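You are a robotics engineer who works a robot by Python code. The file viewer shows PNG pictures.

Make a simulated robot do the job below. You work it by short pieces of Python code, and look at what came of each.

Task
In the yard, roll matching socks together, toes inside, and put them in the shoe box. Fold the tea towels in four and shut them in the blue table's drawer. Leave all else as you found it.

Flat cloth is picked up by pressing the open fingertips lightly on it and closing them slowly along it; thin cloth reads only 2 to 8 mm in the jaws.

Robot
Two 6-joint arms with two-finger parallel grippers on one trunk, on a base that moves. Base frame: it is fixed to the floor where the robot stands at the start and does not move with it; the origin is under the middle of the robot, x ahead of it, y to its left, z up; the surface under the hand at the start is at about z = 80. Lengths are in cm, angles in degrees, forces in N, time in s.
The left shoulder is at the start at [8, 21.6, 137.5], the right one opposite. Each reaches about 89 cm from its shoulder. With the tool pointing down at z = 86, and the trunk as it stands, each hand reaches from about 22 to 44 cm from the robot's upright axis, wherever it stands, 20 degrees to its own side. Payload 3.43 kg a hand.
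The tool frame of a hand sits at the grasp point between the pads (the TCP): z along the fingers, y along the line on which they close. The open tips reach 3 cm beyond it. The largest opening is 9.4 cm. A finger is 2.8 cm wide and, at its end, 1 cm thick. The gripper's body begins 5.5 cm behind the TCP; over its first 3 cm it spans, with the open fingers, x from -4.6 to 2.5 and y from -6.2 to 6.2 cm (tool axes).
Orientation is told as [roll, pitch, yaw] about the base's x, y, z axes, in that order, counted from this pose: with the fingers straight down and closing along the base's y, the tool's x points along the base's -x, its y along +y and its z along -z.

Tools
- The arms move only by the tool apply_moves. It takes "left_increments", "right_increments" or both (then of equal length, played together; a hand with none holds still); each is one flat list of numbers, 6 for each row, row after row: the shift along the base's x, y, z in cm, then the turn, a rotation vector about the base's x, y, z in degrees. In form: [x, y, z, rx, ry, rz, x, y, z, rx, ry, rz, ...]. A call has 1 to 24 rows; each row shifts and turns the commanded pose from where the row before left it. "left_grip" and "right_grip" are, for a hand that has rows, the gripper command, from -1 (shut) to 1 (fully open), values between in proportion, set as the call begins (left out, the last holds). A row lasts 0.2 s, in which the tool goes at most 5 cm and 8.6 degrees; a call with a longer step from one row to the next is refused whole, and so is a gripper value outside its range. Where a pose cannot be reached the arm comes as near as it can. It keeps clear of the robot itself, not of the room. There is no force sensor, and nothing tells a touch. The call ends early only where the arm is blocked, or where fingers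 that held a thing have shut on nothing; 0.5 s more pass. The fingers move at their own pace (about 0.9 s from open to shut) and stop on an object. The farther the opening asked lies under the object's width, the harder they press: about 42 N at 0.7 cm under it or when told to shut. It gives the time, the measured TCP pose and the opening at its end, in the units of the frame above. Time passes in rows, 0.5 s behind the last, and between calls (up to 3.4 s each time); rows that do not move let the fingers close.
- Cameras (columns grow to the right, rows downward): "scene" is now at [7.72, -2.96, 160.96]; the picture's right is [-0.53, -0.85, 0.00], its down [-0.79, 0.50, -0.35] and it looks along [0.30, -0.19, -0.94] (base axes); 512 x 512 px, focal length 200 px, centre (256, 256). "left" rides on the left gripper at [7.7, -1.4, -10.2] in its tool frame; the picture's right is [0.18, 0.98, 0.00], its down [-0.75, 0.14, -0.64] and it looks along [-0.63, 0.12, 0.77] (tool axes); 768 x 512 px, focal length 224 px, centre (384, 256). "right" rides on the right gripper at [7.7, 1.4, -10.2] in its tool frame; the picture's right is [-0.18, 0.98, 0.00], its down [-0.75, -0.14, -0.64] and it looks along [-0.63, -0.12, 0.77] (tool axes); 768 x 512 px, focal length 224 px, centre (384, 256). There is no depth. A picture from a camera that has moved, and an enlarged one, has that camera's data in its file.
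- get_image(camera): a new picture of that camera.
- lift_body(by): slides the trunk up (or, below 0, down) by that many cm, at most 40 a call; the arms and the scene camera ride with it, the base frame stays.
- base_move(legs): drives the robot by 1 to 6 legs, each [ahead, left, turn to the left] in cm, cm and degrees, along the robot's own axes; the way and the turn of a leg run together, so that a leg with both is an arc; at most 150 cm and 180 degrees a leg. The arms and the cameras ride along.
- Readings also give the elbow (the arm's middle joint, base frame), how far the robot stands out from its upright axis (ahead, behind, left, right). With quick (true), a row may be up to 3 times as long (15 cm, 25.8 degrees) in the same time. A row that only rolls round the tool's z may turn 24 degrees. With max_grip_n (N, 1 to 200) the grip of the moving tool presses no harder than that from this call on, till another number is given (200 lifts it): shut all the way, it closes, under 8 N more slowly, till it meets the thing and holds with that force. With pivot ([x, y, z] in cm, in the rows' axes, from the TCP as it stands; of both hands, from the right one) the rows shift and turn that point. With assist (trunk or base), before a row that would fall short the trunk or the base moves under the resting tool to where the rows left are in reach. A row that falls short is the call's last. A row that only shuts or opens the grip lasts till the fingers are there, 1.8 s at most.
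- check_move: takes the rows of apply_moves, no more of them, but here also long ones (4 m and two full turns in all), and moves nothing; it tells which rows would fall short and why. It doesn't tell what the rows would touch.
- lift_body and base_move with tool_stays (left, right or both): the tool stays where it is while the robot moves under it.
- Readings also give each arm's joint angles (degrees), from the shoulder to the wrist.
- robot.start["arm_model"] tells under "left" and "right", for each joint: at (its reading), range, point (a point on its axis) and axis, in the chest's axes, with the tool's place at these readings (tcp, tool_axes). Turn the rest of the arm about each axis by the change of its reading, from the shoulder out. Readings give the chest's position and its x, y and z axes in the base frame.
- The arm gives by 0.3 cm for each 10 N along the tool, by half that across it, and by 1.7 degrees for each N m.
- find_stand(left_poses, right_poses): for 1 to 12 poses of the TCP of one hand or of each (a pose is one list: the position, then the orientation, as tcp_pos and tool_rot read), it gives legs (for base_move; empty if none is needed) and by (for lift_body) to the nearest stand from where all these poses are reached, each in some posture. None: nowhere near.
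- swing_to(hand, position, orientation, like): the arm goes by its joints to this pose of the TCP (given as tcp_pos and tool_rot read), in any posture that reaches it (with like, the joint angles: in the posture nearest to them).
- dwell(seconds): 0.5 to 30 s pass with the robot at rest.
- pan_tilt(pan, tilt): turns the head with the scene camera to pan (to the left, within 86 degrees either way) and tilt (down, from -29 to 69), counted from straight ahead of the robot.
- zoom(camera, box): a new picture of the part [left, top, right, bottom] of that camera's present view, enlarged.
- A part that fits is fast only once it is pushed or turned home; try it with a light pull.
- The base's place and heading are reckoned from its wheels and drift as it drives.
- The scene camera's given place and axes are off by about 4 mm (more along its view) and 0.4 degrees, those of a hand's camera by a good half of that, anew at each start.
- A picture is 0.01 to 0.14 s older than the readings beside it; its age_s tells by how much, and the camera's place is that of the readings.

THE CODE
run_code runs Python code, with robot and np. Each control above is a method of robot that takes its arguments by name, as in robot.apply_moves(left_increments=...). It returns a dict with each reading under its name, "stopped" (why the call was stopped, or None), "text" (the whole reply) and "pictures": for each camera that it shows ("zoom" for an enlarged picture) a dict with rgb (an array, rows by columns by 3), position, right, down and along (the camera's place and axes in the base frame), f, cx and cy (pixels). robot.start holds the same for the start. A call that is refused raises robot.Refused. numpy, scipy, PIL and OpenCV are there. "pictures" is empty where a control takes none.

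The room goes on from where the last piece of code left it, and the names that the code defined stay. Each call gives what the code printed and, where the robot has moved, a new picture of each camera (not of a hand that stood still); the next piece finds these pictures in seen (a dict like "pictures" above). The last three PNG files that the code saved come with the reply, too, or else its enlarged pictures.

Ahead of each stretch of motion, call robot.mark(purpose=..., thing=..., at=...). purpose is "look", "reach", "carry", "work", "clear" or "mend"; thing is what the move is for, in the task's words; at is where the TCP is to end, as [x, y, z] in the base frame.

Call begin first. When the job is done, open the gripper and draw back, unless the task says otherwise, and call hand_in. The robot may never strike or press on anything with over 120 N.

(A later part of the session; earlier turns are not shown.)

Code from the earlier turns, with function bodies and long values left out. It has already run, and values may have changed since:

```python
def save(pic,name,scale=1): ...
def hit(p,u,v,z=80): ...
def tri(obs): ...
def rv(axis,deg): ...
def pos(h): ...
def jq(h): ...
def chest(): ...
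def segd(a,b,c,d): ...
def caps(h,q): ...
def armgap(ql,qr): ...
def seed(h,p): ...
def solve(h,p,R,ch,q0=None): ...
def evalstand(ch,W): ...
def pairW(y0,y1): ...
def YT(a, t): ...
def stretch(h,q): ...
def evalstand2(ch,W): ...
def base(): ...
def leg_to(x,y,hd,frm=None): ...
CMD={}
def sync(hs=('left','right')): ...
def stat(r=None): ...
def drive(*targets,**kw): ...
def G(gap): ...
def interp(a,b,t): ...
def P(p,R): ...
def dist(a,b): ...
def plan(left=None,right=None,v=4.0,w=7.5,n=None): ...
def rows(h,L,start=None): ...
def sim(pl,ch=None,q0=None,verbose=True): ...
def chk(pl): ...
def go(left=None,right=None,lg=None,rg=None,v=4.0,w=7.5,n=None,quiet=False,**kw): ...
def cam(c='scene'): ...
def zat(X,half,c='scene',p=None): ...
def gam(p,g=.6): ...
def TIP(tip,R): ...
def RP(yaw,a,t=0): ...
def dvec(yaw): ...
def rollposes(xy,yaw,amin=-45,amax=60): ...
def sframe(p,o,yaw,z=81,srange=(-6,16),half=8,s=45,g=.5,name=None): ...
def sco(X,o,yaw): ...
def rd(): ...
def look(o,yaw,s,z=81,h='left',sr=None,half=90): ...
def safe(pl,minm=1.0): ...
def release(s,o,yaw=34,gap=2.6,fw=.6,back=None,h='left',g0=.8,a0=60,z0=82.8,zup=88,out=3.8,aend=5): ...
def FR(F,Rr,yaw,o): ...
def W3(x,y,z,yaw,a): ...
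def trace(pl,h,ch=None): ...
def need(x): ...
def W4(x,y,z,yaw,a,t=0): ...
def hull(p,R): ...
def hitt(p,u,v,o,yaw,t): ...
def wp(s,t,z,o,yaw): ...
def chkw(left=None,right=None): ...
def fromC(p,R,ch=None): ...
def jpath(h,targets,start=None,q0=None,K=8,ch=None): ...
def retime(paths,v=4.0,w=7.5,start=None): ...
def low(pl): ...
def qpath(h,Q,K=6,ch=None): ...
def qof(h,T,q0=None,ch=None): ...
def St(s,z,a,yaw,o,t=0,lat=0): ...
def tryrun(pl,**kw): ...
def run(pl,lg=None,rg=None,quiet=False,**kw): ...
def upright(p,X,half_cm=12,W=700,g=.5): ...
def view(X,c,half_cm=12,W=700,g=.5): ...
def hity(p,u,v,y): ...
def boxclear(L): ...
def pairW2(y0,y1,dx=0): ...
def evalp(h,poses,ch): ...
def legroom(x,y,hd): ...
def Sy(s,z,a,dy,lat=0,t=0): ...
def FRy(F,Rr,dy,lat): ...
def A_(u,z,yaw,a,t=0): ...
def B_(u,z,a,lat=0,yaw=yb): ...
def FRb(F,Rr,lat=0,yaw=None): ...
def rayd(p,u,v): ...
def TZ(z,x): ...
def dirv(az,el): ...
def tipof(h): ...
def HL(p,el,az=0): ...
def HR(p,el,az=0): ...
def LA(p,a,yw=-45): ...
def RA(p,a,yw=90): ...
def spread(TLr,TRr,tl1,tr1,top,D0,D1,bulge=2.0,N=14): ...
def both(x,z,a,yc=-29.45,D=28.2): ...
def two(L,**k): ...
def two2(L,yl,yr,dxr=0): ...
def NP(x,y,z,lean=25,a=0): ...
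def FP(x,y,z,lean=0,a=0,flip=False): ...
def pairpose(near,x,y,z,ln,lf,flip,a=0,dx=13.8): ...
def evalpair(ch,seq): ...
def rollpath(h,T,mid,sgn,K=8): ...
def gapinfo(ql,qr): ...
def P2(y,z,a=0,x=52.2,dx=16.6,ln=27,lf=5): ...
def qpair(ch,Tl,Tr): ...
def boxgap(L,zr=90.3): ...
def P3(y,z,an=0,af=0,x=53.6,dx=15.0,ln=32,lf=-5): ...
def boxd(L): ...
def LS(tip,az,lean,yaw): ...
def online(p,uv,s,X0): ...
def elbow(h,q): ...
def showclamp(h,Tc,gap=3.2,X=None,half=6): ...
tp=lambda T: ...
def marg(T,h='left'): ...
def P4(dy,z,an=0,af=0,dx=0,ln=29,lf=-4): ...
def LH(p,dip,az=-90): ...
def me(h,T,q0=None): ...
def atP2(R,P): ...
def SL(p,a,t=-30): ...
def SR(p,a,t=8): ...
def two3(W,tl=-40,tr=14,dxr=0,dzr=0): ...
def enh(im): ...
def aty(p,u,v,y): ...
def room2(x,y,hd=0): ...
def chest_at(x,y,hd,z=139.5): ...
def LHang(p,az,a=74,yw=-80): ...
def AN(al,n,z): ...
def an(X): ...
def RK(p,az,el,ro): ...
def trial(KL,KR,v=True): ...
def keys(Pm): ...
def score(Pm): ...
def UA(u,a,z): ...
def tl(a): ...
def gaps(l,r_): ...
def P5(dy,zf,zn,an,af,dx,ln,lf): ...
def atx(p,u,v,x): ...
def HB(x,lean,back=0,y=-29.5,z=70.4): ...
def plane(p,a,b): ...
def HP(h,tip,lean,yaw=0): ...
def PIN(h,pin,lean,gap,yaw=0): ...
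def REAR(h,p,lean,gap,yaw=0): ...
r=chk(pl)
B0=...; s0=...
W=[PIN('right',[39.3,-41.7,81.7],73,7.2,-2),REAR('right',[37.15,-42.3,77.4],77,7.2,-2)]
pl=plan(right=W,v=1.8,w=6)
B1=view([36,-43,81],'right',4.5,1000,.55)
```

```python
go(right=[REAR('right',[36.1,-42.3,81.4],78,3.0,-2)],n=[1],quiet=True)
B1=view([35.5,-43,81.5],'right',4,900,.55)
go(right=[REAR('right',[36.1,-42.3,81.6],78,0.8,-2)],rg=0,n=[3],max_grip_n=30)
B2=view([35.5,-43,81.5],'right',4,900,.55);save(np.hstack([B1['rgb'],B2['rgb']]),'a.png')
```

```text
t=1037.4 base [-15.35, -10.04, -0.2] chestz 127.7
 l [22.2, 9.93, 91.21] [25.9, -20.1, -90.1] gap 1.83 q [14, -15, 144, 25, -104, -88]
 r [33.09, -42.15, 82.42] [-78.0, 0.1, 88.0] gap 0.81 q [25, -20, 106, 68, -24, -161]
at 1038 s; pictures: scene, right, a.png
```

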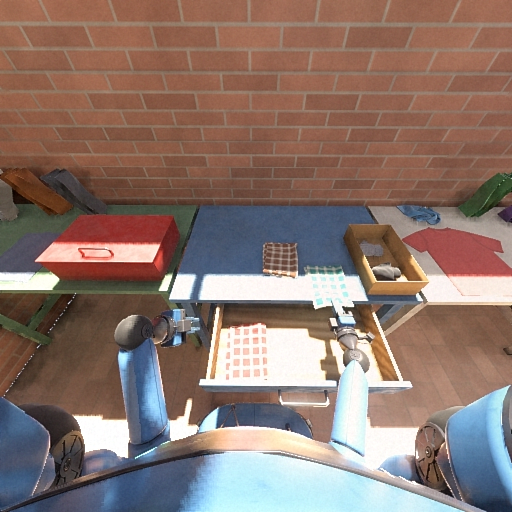

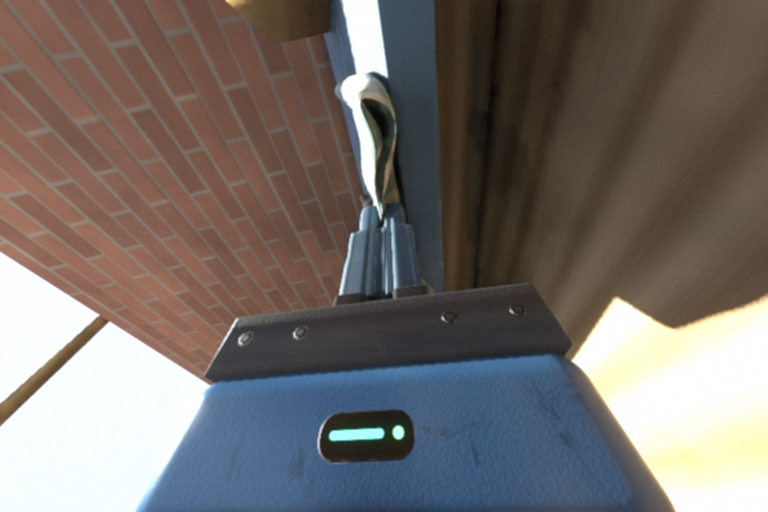

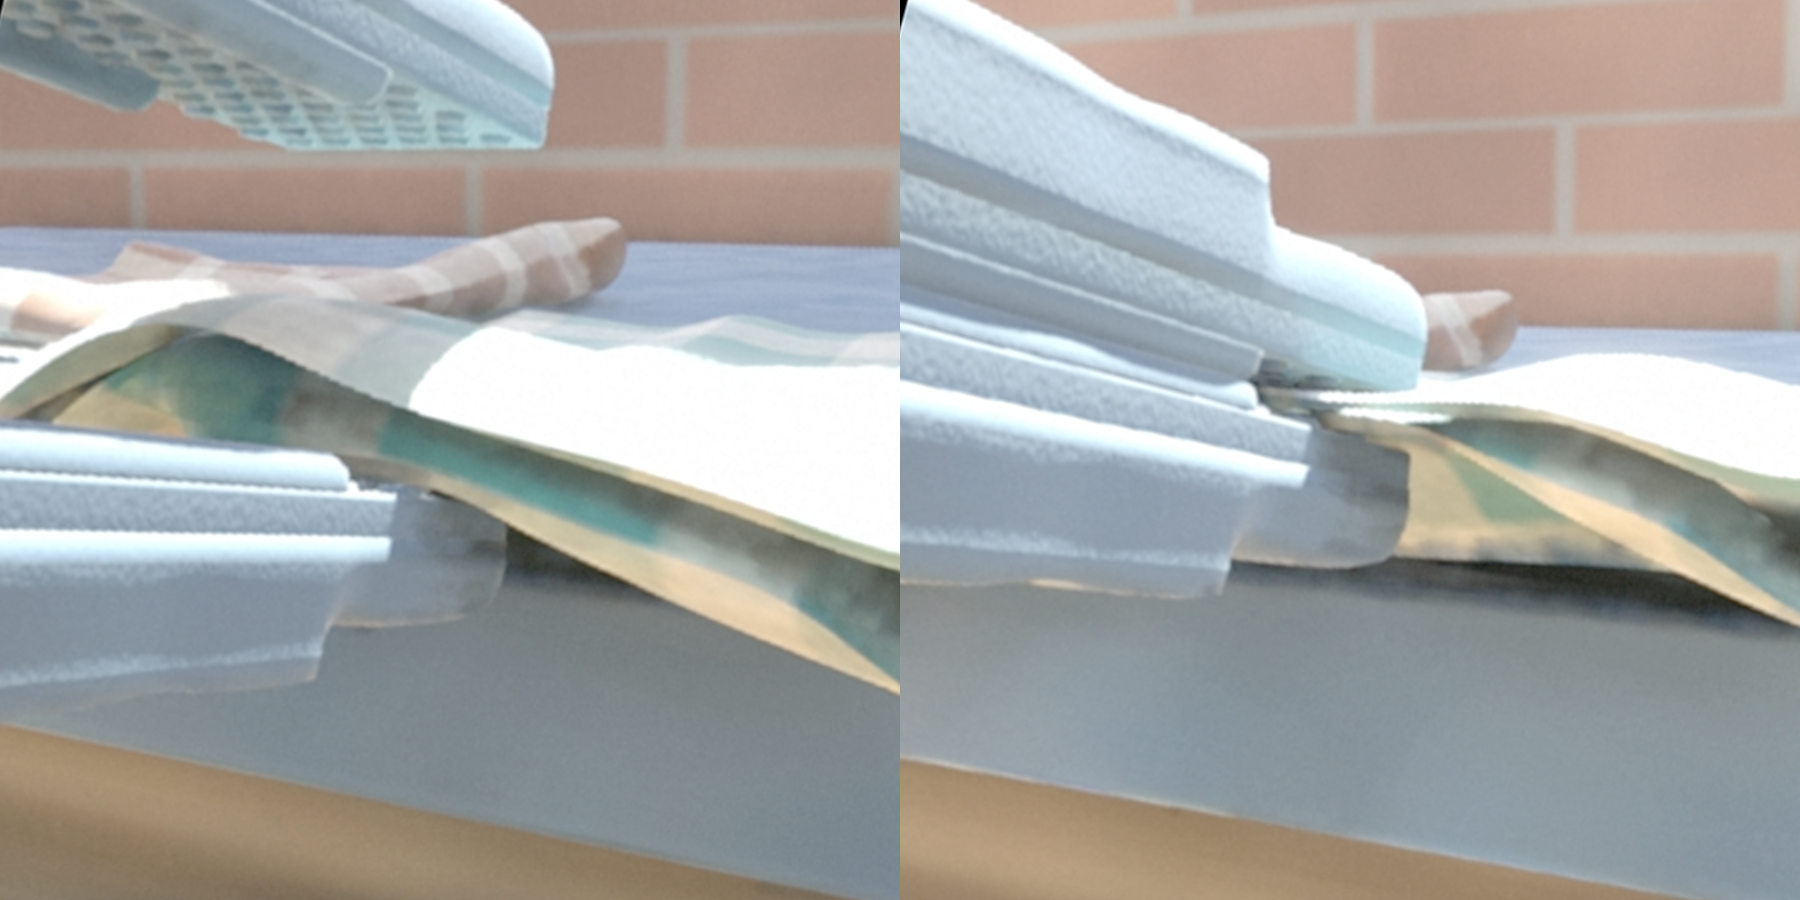

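```python
robot.mark(purpose='carry',thing='green tea towel',at=[16,-45.5,73])
W=[HP('right',[35.6,-43,87.5],65,-1),HP('right',[34.8,-44.3,94.5],52,0),HP('right',[33.8,-45.5,100.5],44,0),HP('right',[33.0,-45.5,95],34,0),HP('right',[33.8,-45.5,88.8],23,0)]
pl=plan(right=W,v=2.6,w=7);sim(pl);r=chk(pl)
if 'every row' in r['text']:
    run(pl)
    B=view([34,-47,79],'right',13,900,.55);s0=view([34,-44,78],'scene',14,900,.7);save(np.hstack([B['rgb'],s0['rgb']]),'b.png')
    A=view([33,-44,78],'left',14,900,.6);save(A,'c.png')
```

```text
sim rows 14 {'right': 'err 0.0 margin 5 step 19 q [  23    8  123    9 -110 -108]'} armgap 26.0
check: every row is in reach
t=1041.2 base [-15.35, -10.04, -0.2] chestz 127.7
 l [22.23, 9.92, 91.2] [25.9, -20.1, -90.1] gap 1.83 q [14, -15, 144, 25, -104, -88]
 r [32.53, -45.49, 91.33] [-23.0, -0.1, 90.2] gap 0.35 q [23, 7, 124, 10, -109, -108]
at 1043 s; pictures: scene, right, b.png, c.png
```

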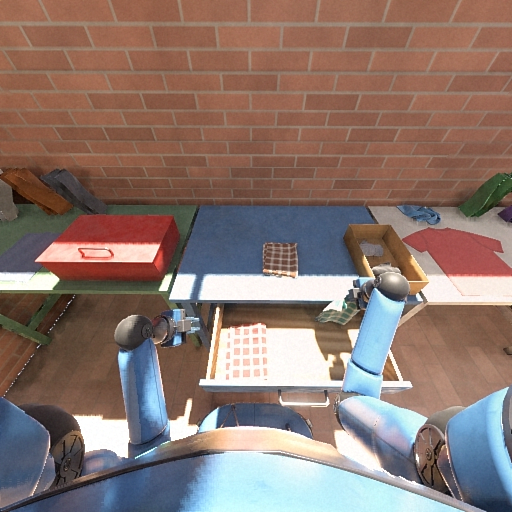

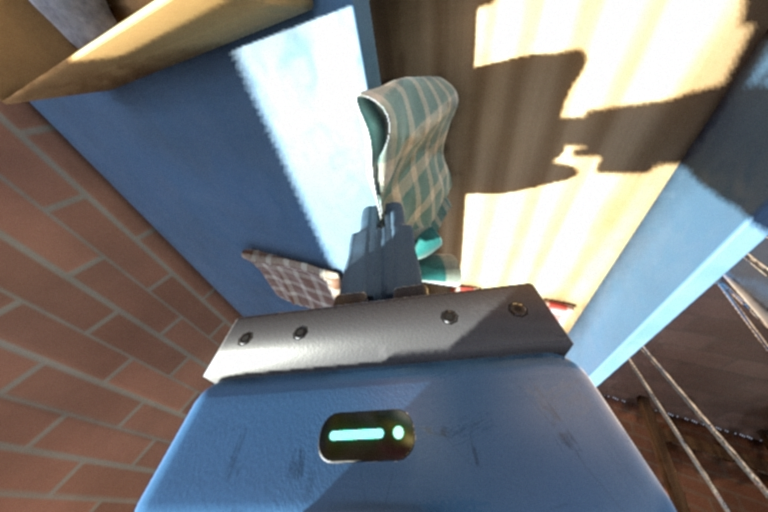

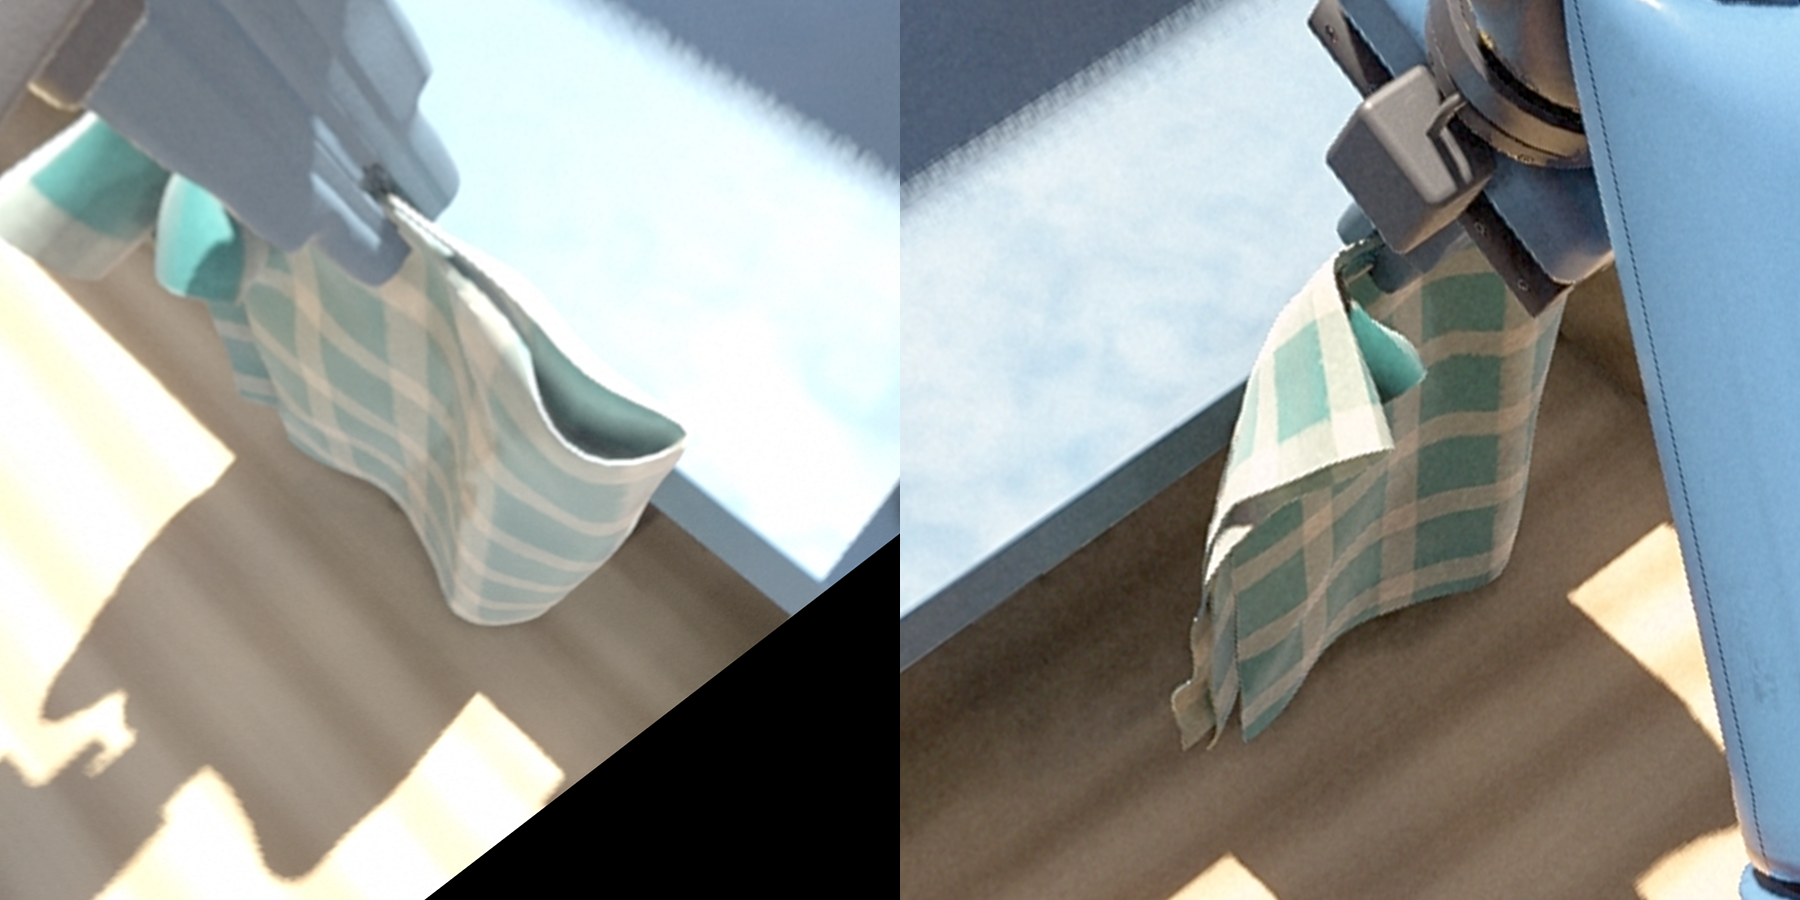

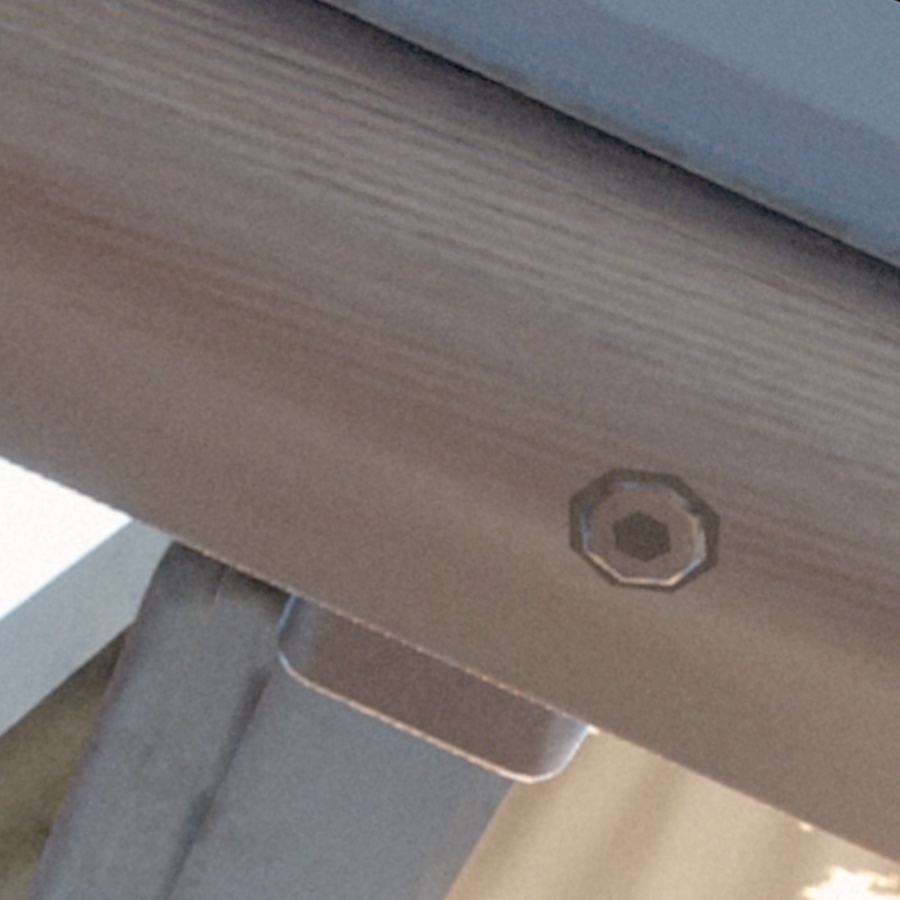

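```python
yg=-45.5
W=[HP('right',[35.0,yg,87.2],20),HP('right',[32.6,yg,85.0],18),HP('right',[28,yg,81.6],14),HP('right',[23.5,yg,77.6],8),HP('right',[19.8,yg,74.2],2)]
pl=plan(right=W,v=2.2,w=6);sim(pl);r=chk(pl)
if 'every row' in r['text']:
    run(pl)
    B=view([26,-47,69],'right',13,900,.7);s0=view([25,-44,69],'scene',14,900,.8);save(np.hstack([B['rgb'],s0['rgb']]),'b.png')
    A=view([20,-40,71],'left',8,900,.8);save(A,'c.png')
```

```text
sim rows 12 {'right': 'err 0.0 margin 6 step 5 q [  27   -8  116    1 -106 -117]'} armgap 29.2
check: every row is in reach
t=1045.8 base [-15.35, -10.04, -0.2] chestz 127.7
 l [22.2, 9.93, 91.21] [25.9, -20.1, -90.1] gap 1.83 q [14, -15, 144, 25, -104, -88]
 r [19.5, -45.47, 77.09] [-2.1, 0.1, 90.1] gap 0.35 q [27, -9, 117, 1, -106, -117]
at 1047 s; pictures: scene, right, b.png, c.png
```

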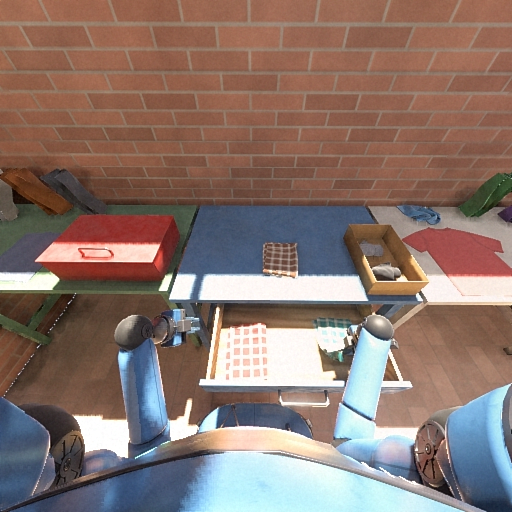

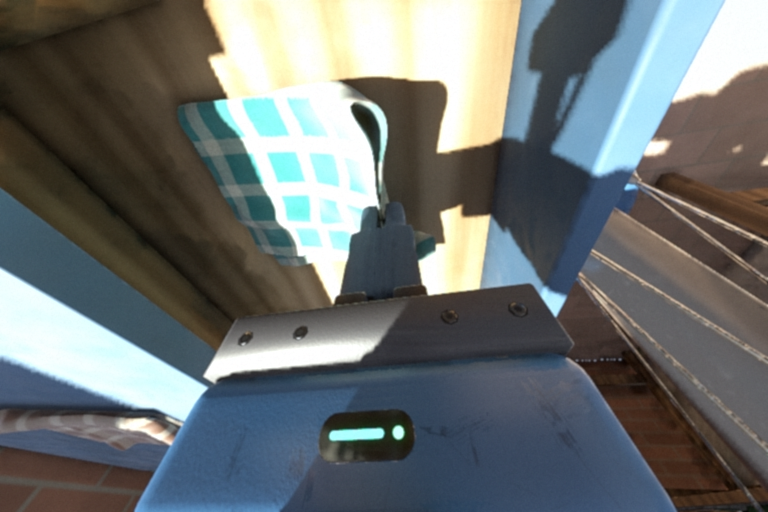

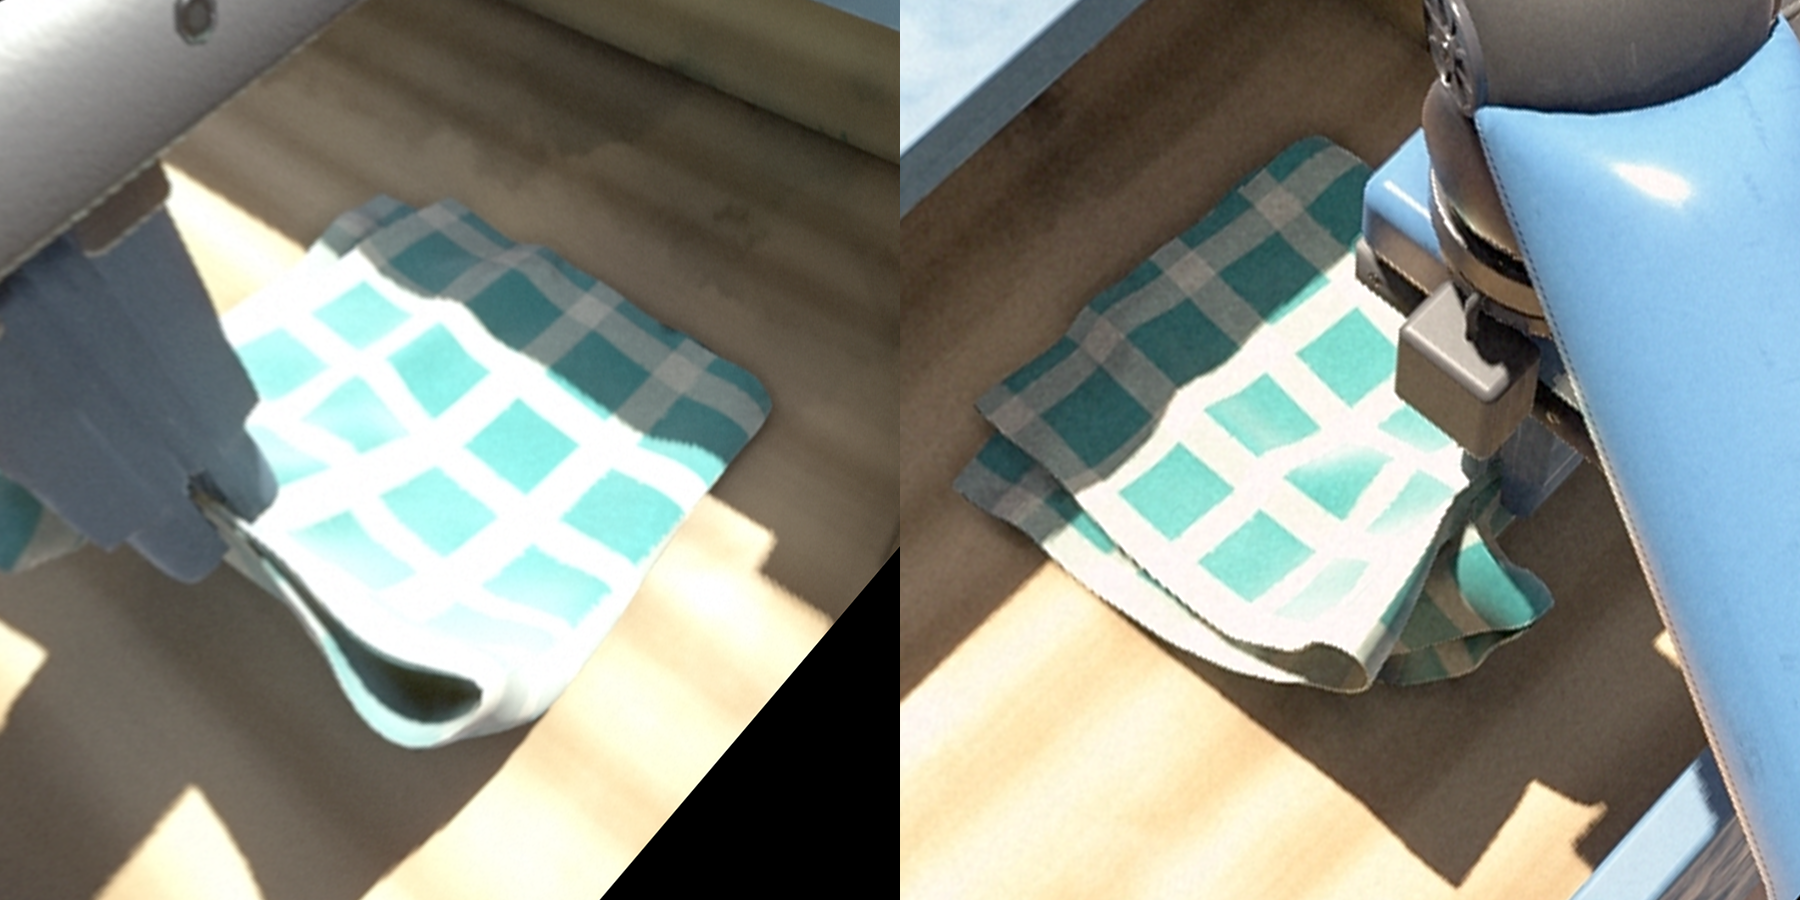

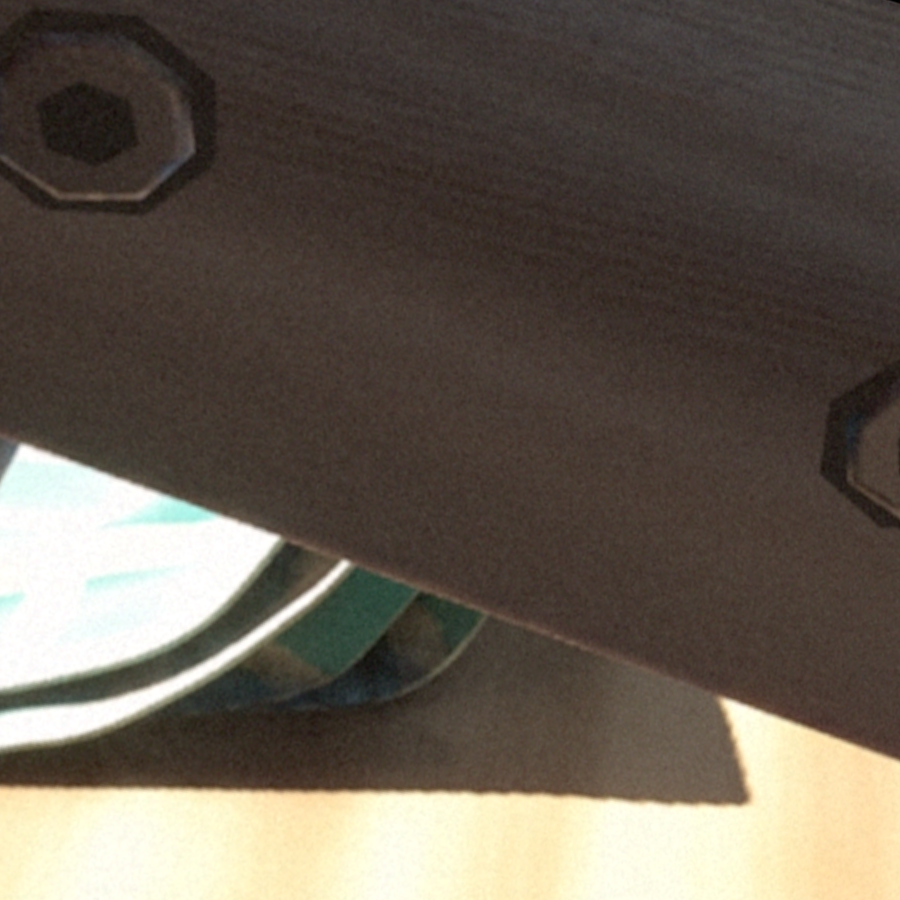

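```python
s1=view([19,-41,71],'scene',7,900,.55);B1=view([18,-41,71],'right',7,900,.6);save(np.hstack([s1['rgb'],B1['rgb']]),'b.png')
print(hit(s0,652,607,70).round(1),hit(s0,652,607,72).round(1),hit(s0,468,690,74).round(1))
p=seen['right'];print(tri([(s0,652,607),(p,434,250)]))
```

```text
[ 16.6 -43.6  70. ] [ 16.1 -42.8  72. ] [ 17.9 -36.6  74. ]
(array([ 16.11877375, -42.07856754,  73.5329701 ]), [0.41, 0.41])
at 1047 s; pictures: b.png
```

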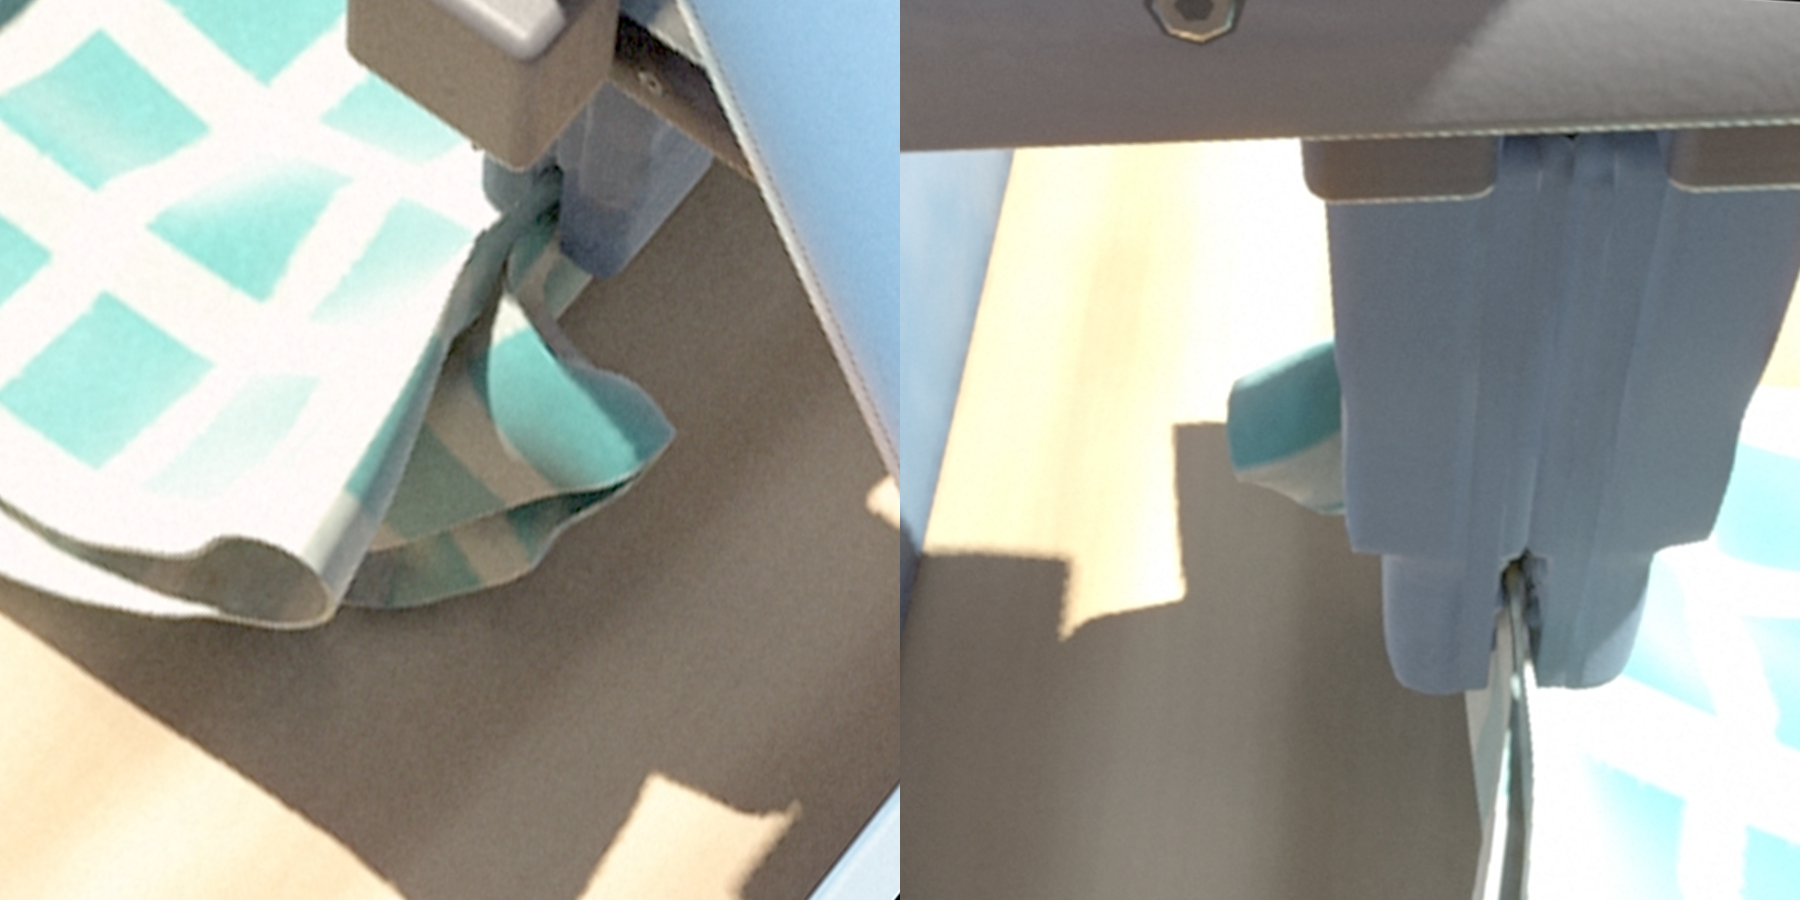

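```python
go(right=[HP('right',[16.3,yg+.5,71.3],-5)],v=1.7)
s1=view([17,-40,69],'scene',8,900,.6);A=view([17,-40,69],'left',7,900,.8);save(np.hstack([s1['rgb'],A['rgb']]),'b.png')
```

```text
t=1048.1 base [-15.35, -10.04, -0.2] chestz 127.7
 l [22.21, 9.92, 91.21] [25.9, -20.1, -90.1] gap 1.83 q [14, -15, 144, 25, -104, -88]
 r [16.46, -44.93, 74.14] [4.9, 0.0, 90.2] gap 0.35 q [27, -10, 113, -2, -107, -118]
at 1049 s; pictures: scene, right, b.png
```

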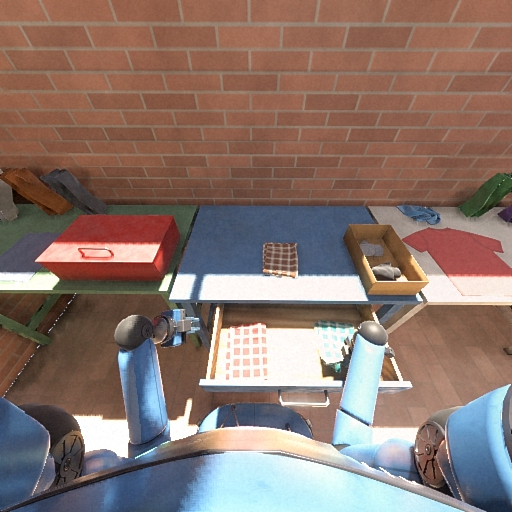

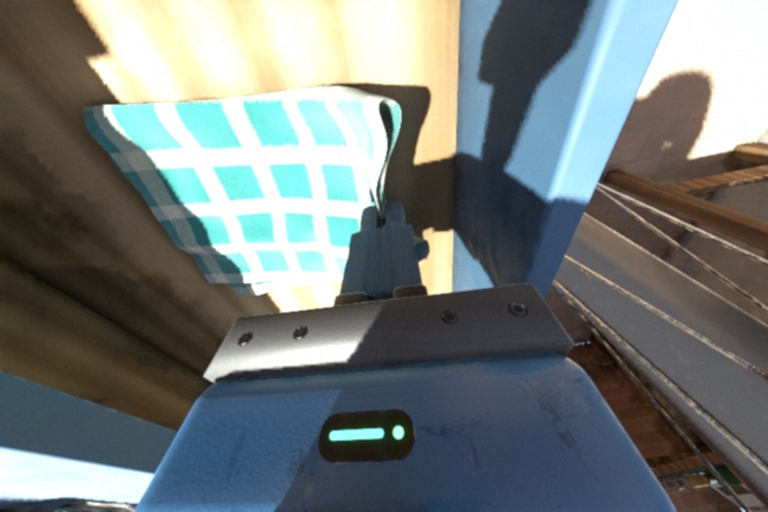

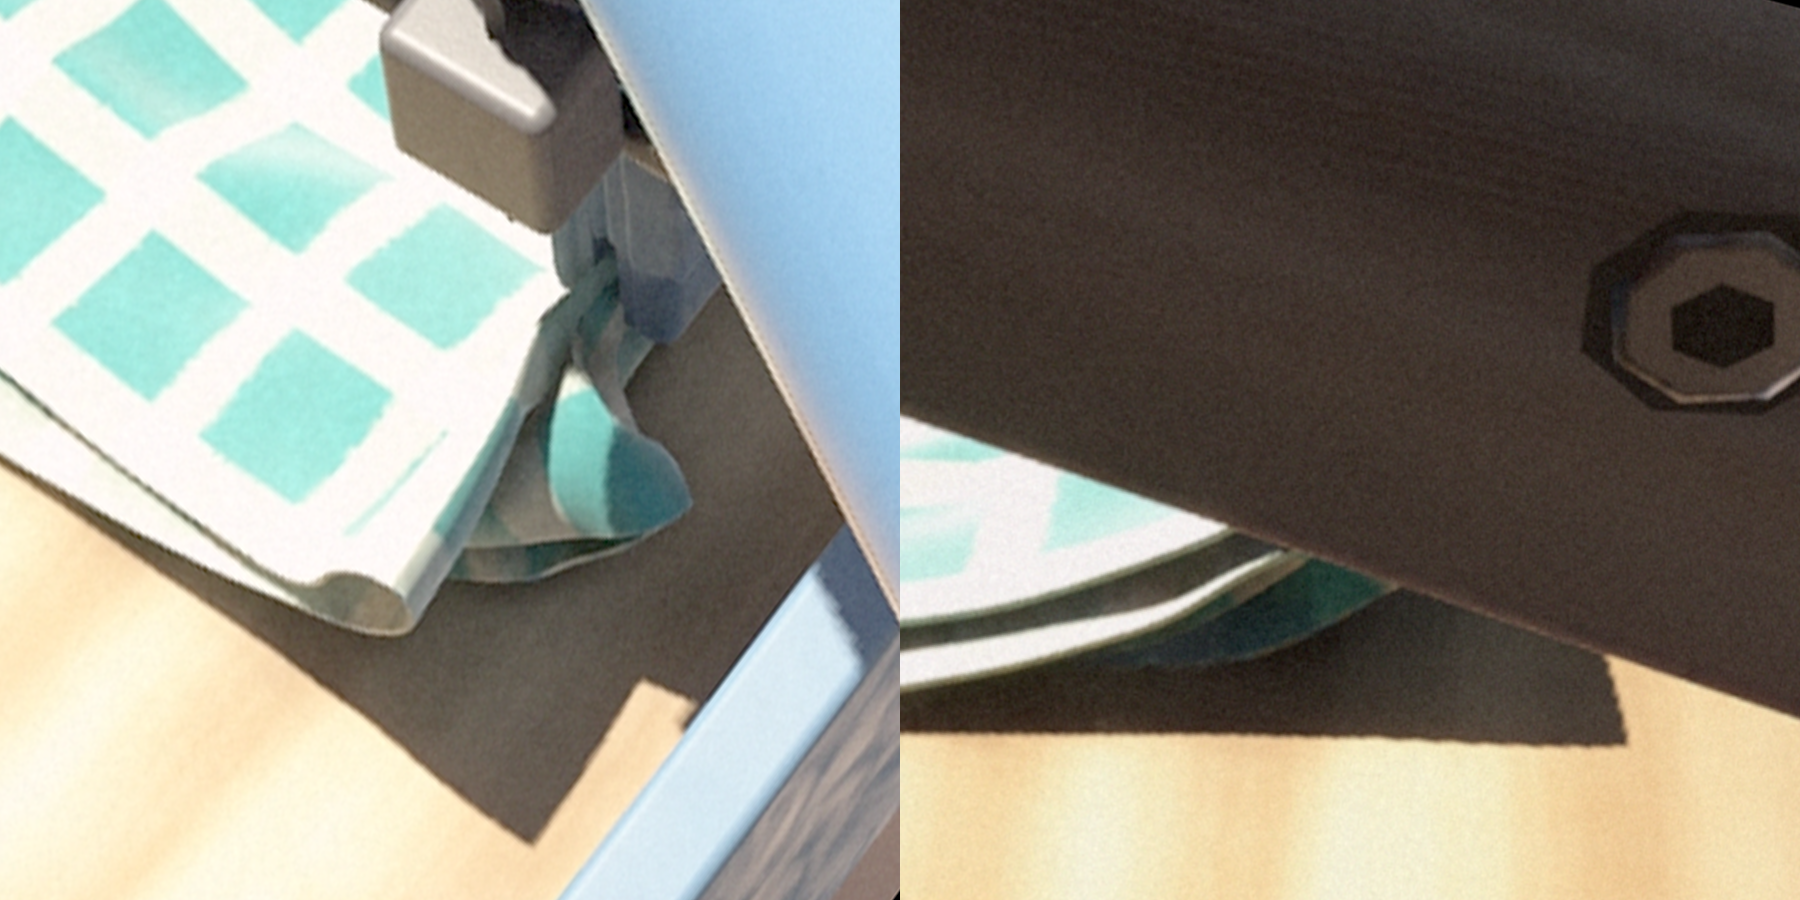

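```python
p=seen['right']
print('foot',hit(p,458,60,66.3).round(2),hit(p,453,270,66.3).round(2),'top inner',hit(p,622,20,76.8).round(2),hit(p,590,120,76.8).round(2))
print('corner',tri([(s1,691,505),(p,428,247)]))
print('right edge',hit(p,390,98,72).round(1),hit(p,90,108,66.8).round(1))
W=[HP('right',[14.6,-42.8,71.3],-8,0),HP('right',[13.1,-43.0,71.2],-9,0),HP('right',[12.5,-48.0,71.0],-9,0)]
for w_ in W: print(me('right',w_))
```

```text
foot [  9.78 -52.21  66.3 ] [  9.88 -33.92  66.3 ] top inner [  9.24 -52.45  76.8 ] [  9.16 -50.22  76.8 ]
corner (array([ 12.98044539, -41.14002831,  70.10293123]), [0.3, 0.3])
right edge [ 14.8 -51.6  72. ] [ 32.3 -54.1  66.8]
(0.0, array([  23.,  -12.,  114.,   -3., -109., -114.]))
(0.0, array([  24.,  -14.,  115.,   -4., -110., -116.]))
(0.0, array([  34.,  -11.,  112.,   -5., -109., -126.]))
at 1049 s; pictures: none, as the robot has not moved
```

```python
robot.mark(purpose='mend',thing='green tea towel, curled corner',at=[12.8,-48,74])
W=[HP('right',[14.6,-42.8,71.3],-8,0),HP('right',[12.9,-42.8,71.2],-9,0),HP('right',[12.7,-44.5,71.2],-9,0),HP('right',[12.2,-48.0,71.0],-9,0)]
pl=plan(right=W,v=1.3,w=5);sim(pl);r=chk(pl)
if 'every row' in r['text']:
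    run(pl);print('off',(pos('right')-CMD['right'][0]).round(2))
    s1=view([14,-43,70],'scene',9,900,.6);B1=view([14,-46,70],'right',9,900,.7);save(np.hstack([s1['rgb'],B1['rgb']]),'b.png')
```

```text
sim rows 10 {'right': 'err 0.0 margin 5 step 2 q [  34  -11  113   -5 -109 -126]'} armgap 27.4
check: every row is in reach
t=1051.6 base [-15.35, -10.04, -0.2] chestz 127.7
 l [22.21, 9.92, 91.21] [25.9, -20.1, -90.1] gap 1.83 q [14, -15, 144, 25, -104, -88]
 r [12.64, -47.99, 73.87] [8.8, 0.1, 90.1] gap 0.35 q [34, -12, 113, -5, -109, -126]
off [-0.03  0.01 -0.09]
at 1052 s; pictures: scene, right, b.png
```

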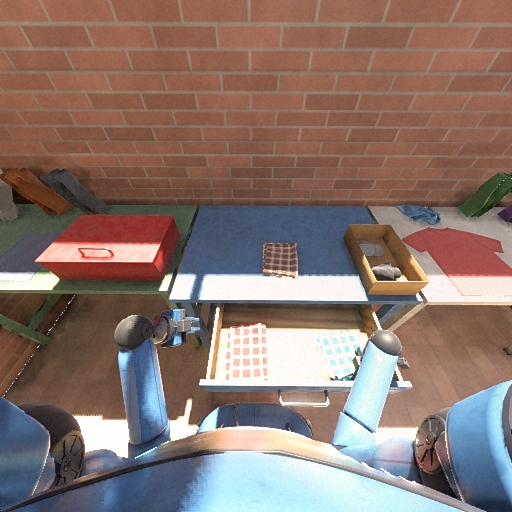

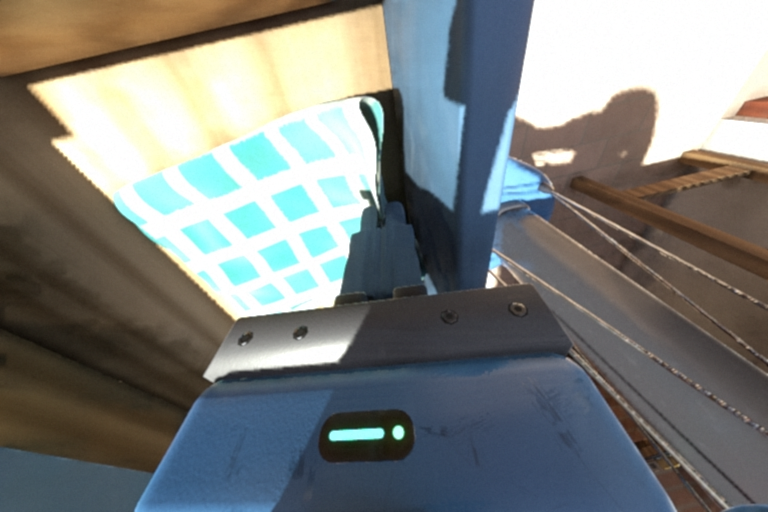

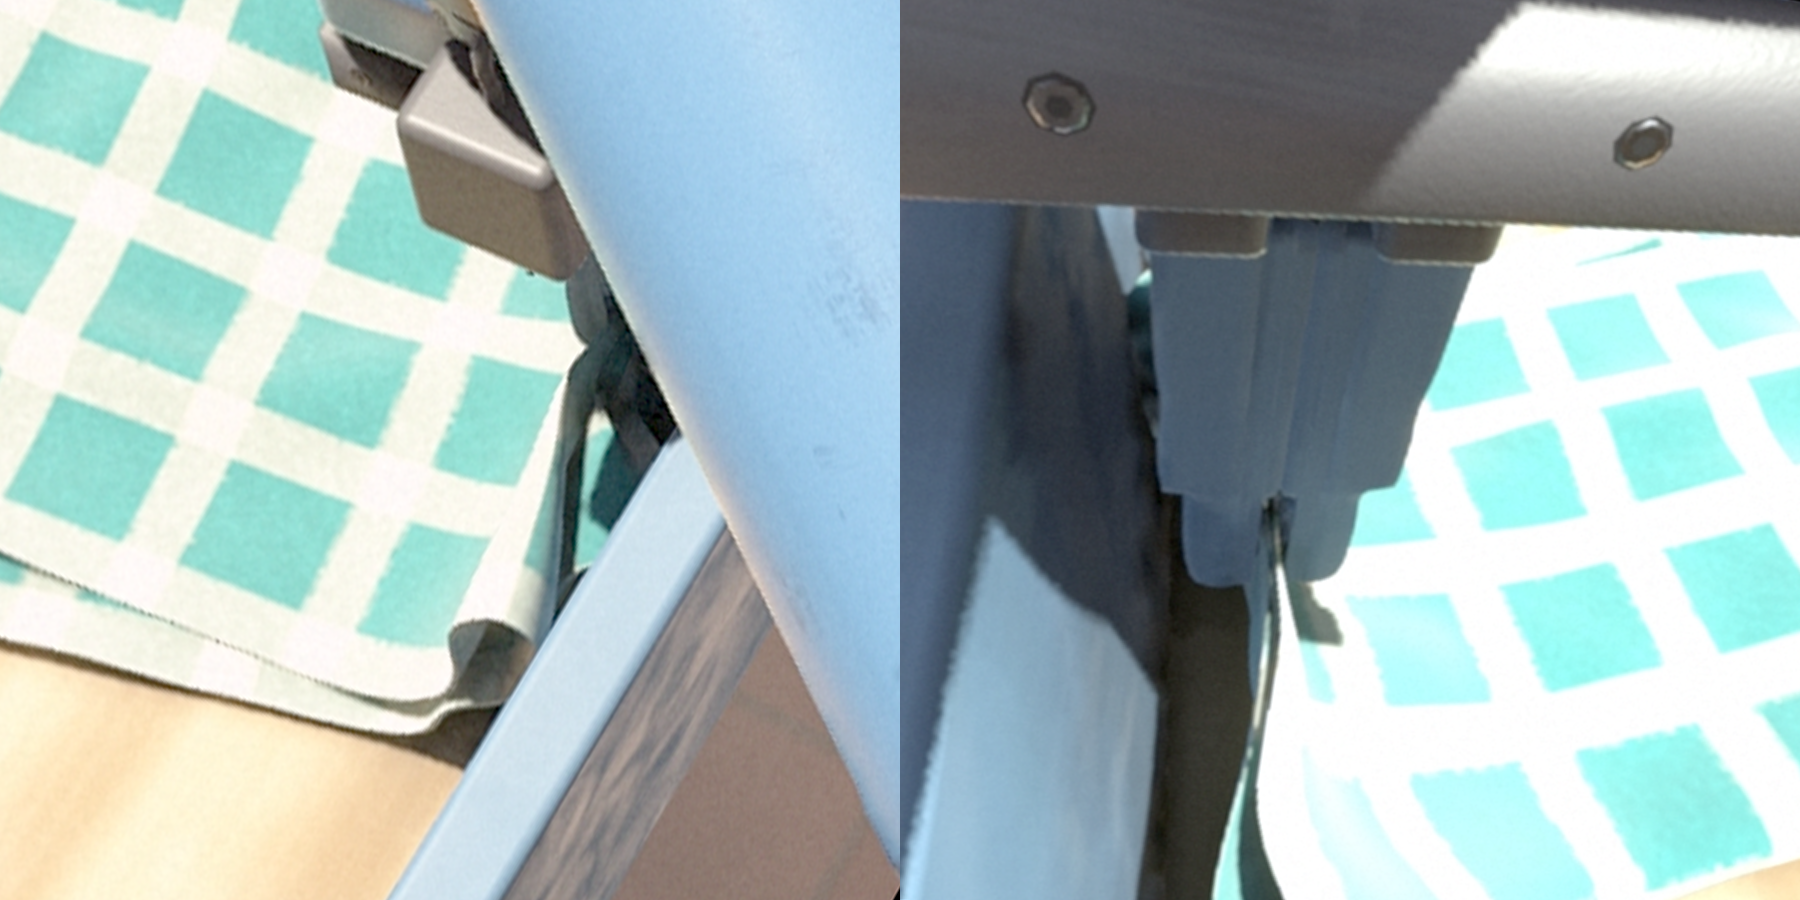

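```python
s1=view([12,-43,70],'scene',4.5,900,.45);A=view([12,-40,70],'left',7,900,.5);save(np.hstack([s1['rgb'],A['rgb']]),'b.png')
```

```text
at 1052 s; pictures: b.png
```

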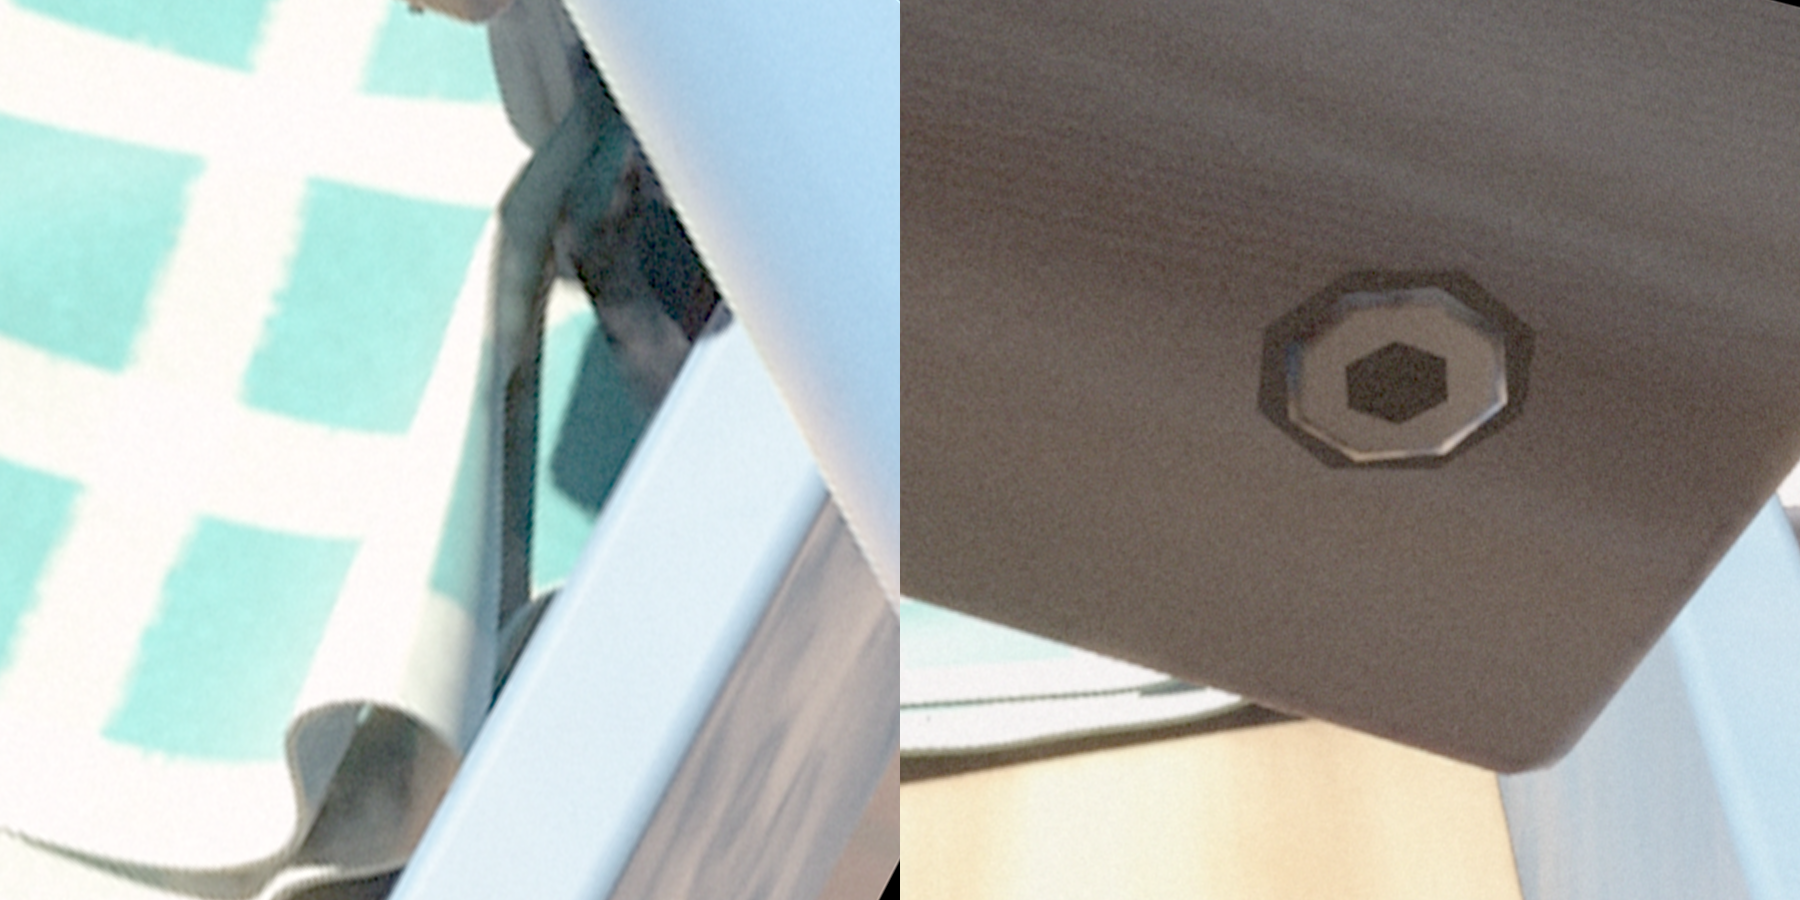

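```python
robot.mark(purpose='look',thing='green tea towel, curled corner',at=[20,4,90])
PL2=TIP([21,0,86.5],rv([1,0,0],-34)@HP('left',[0,0,0],24)[1]);print(me('left',PL2))
pl=plan([PL2],v=3,w=6);sim(pl);r=chk(pl)
if 'every row' in r['text']:
    run(pl)
    A=view([13,-42,70],'left',8,1000,.5);save(A,'b.png');print(A['position'])
```

```text
(0.0, array([  2., -24., 141.,  32., -90., -77.]))
sim rows 4 {'left': 'err 0.0 margin 2 step 4 q [  3 -24 141  32 -90 -77]'} armgap 27.9
check: every row is in reach
t=1052.9 base [-15.35, -10.04, -0.2] chestz 127.7
 l [19.39, 1.57, 87.4] [21.6, -34.1, -89.9] gap 1.83 q [3, -24, 139, 33, -91, -78]
 r [12.65, -47.99, 73.84] [8.8, 0.1, 90.1] gap 0.35 q [34, -11, 113, -5, -109, -126]
[14.32 12.98 90.37]
at 1053 s; pictures: scene, left, b.png
```

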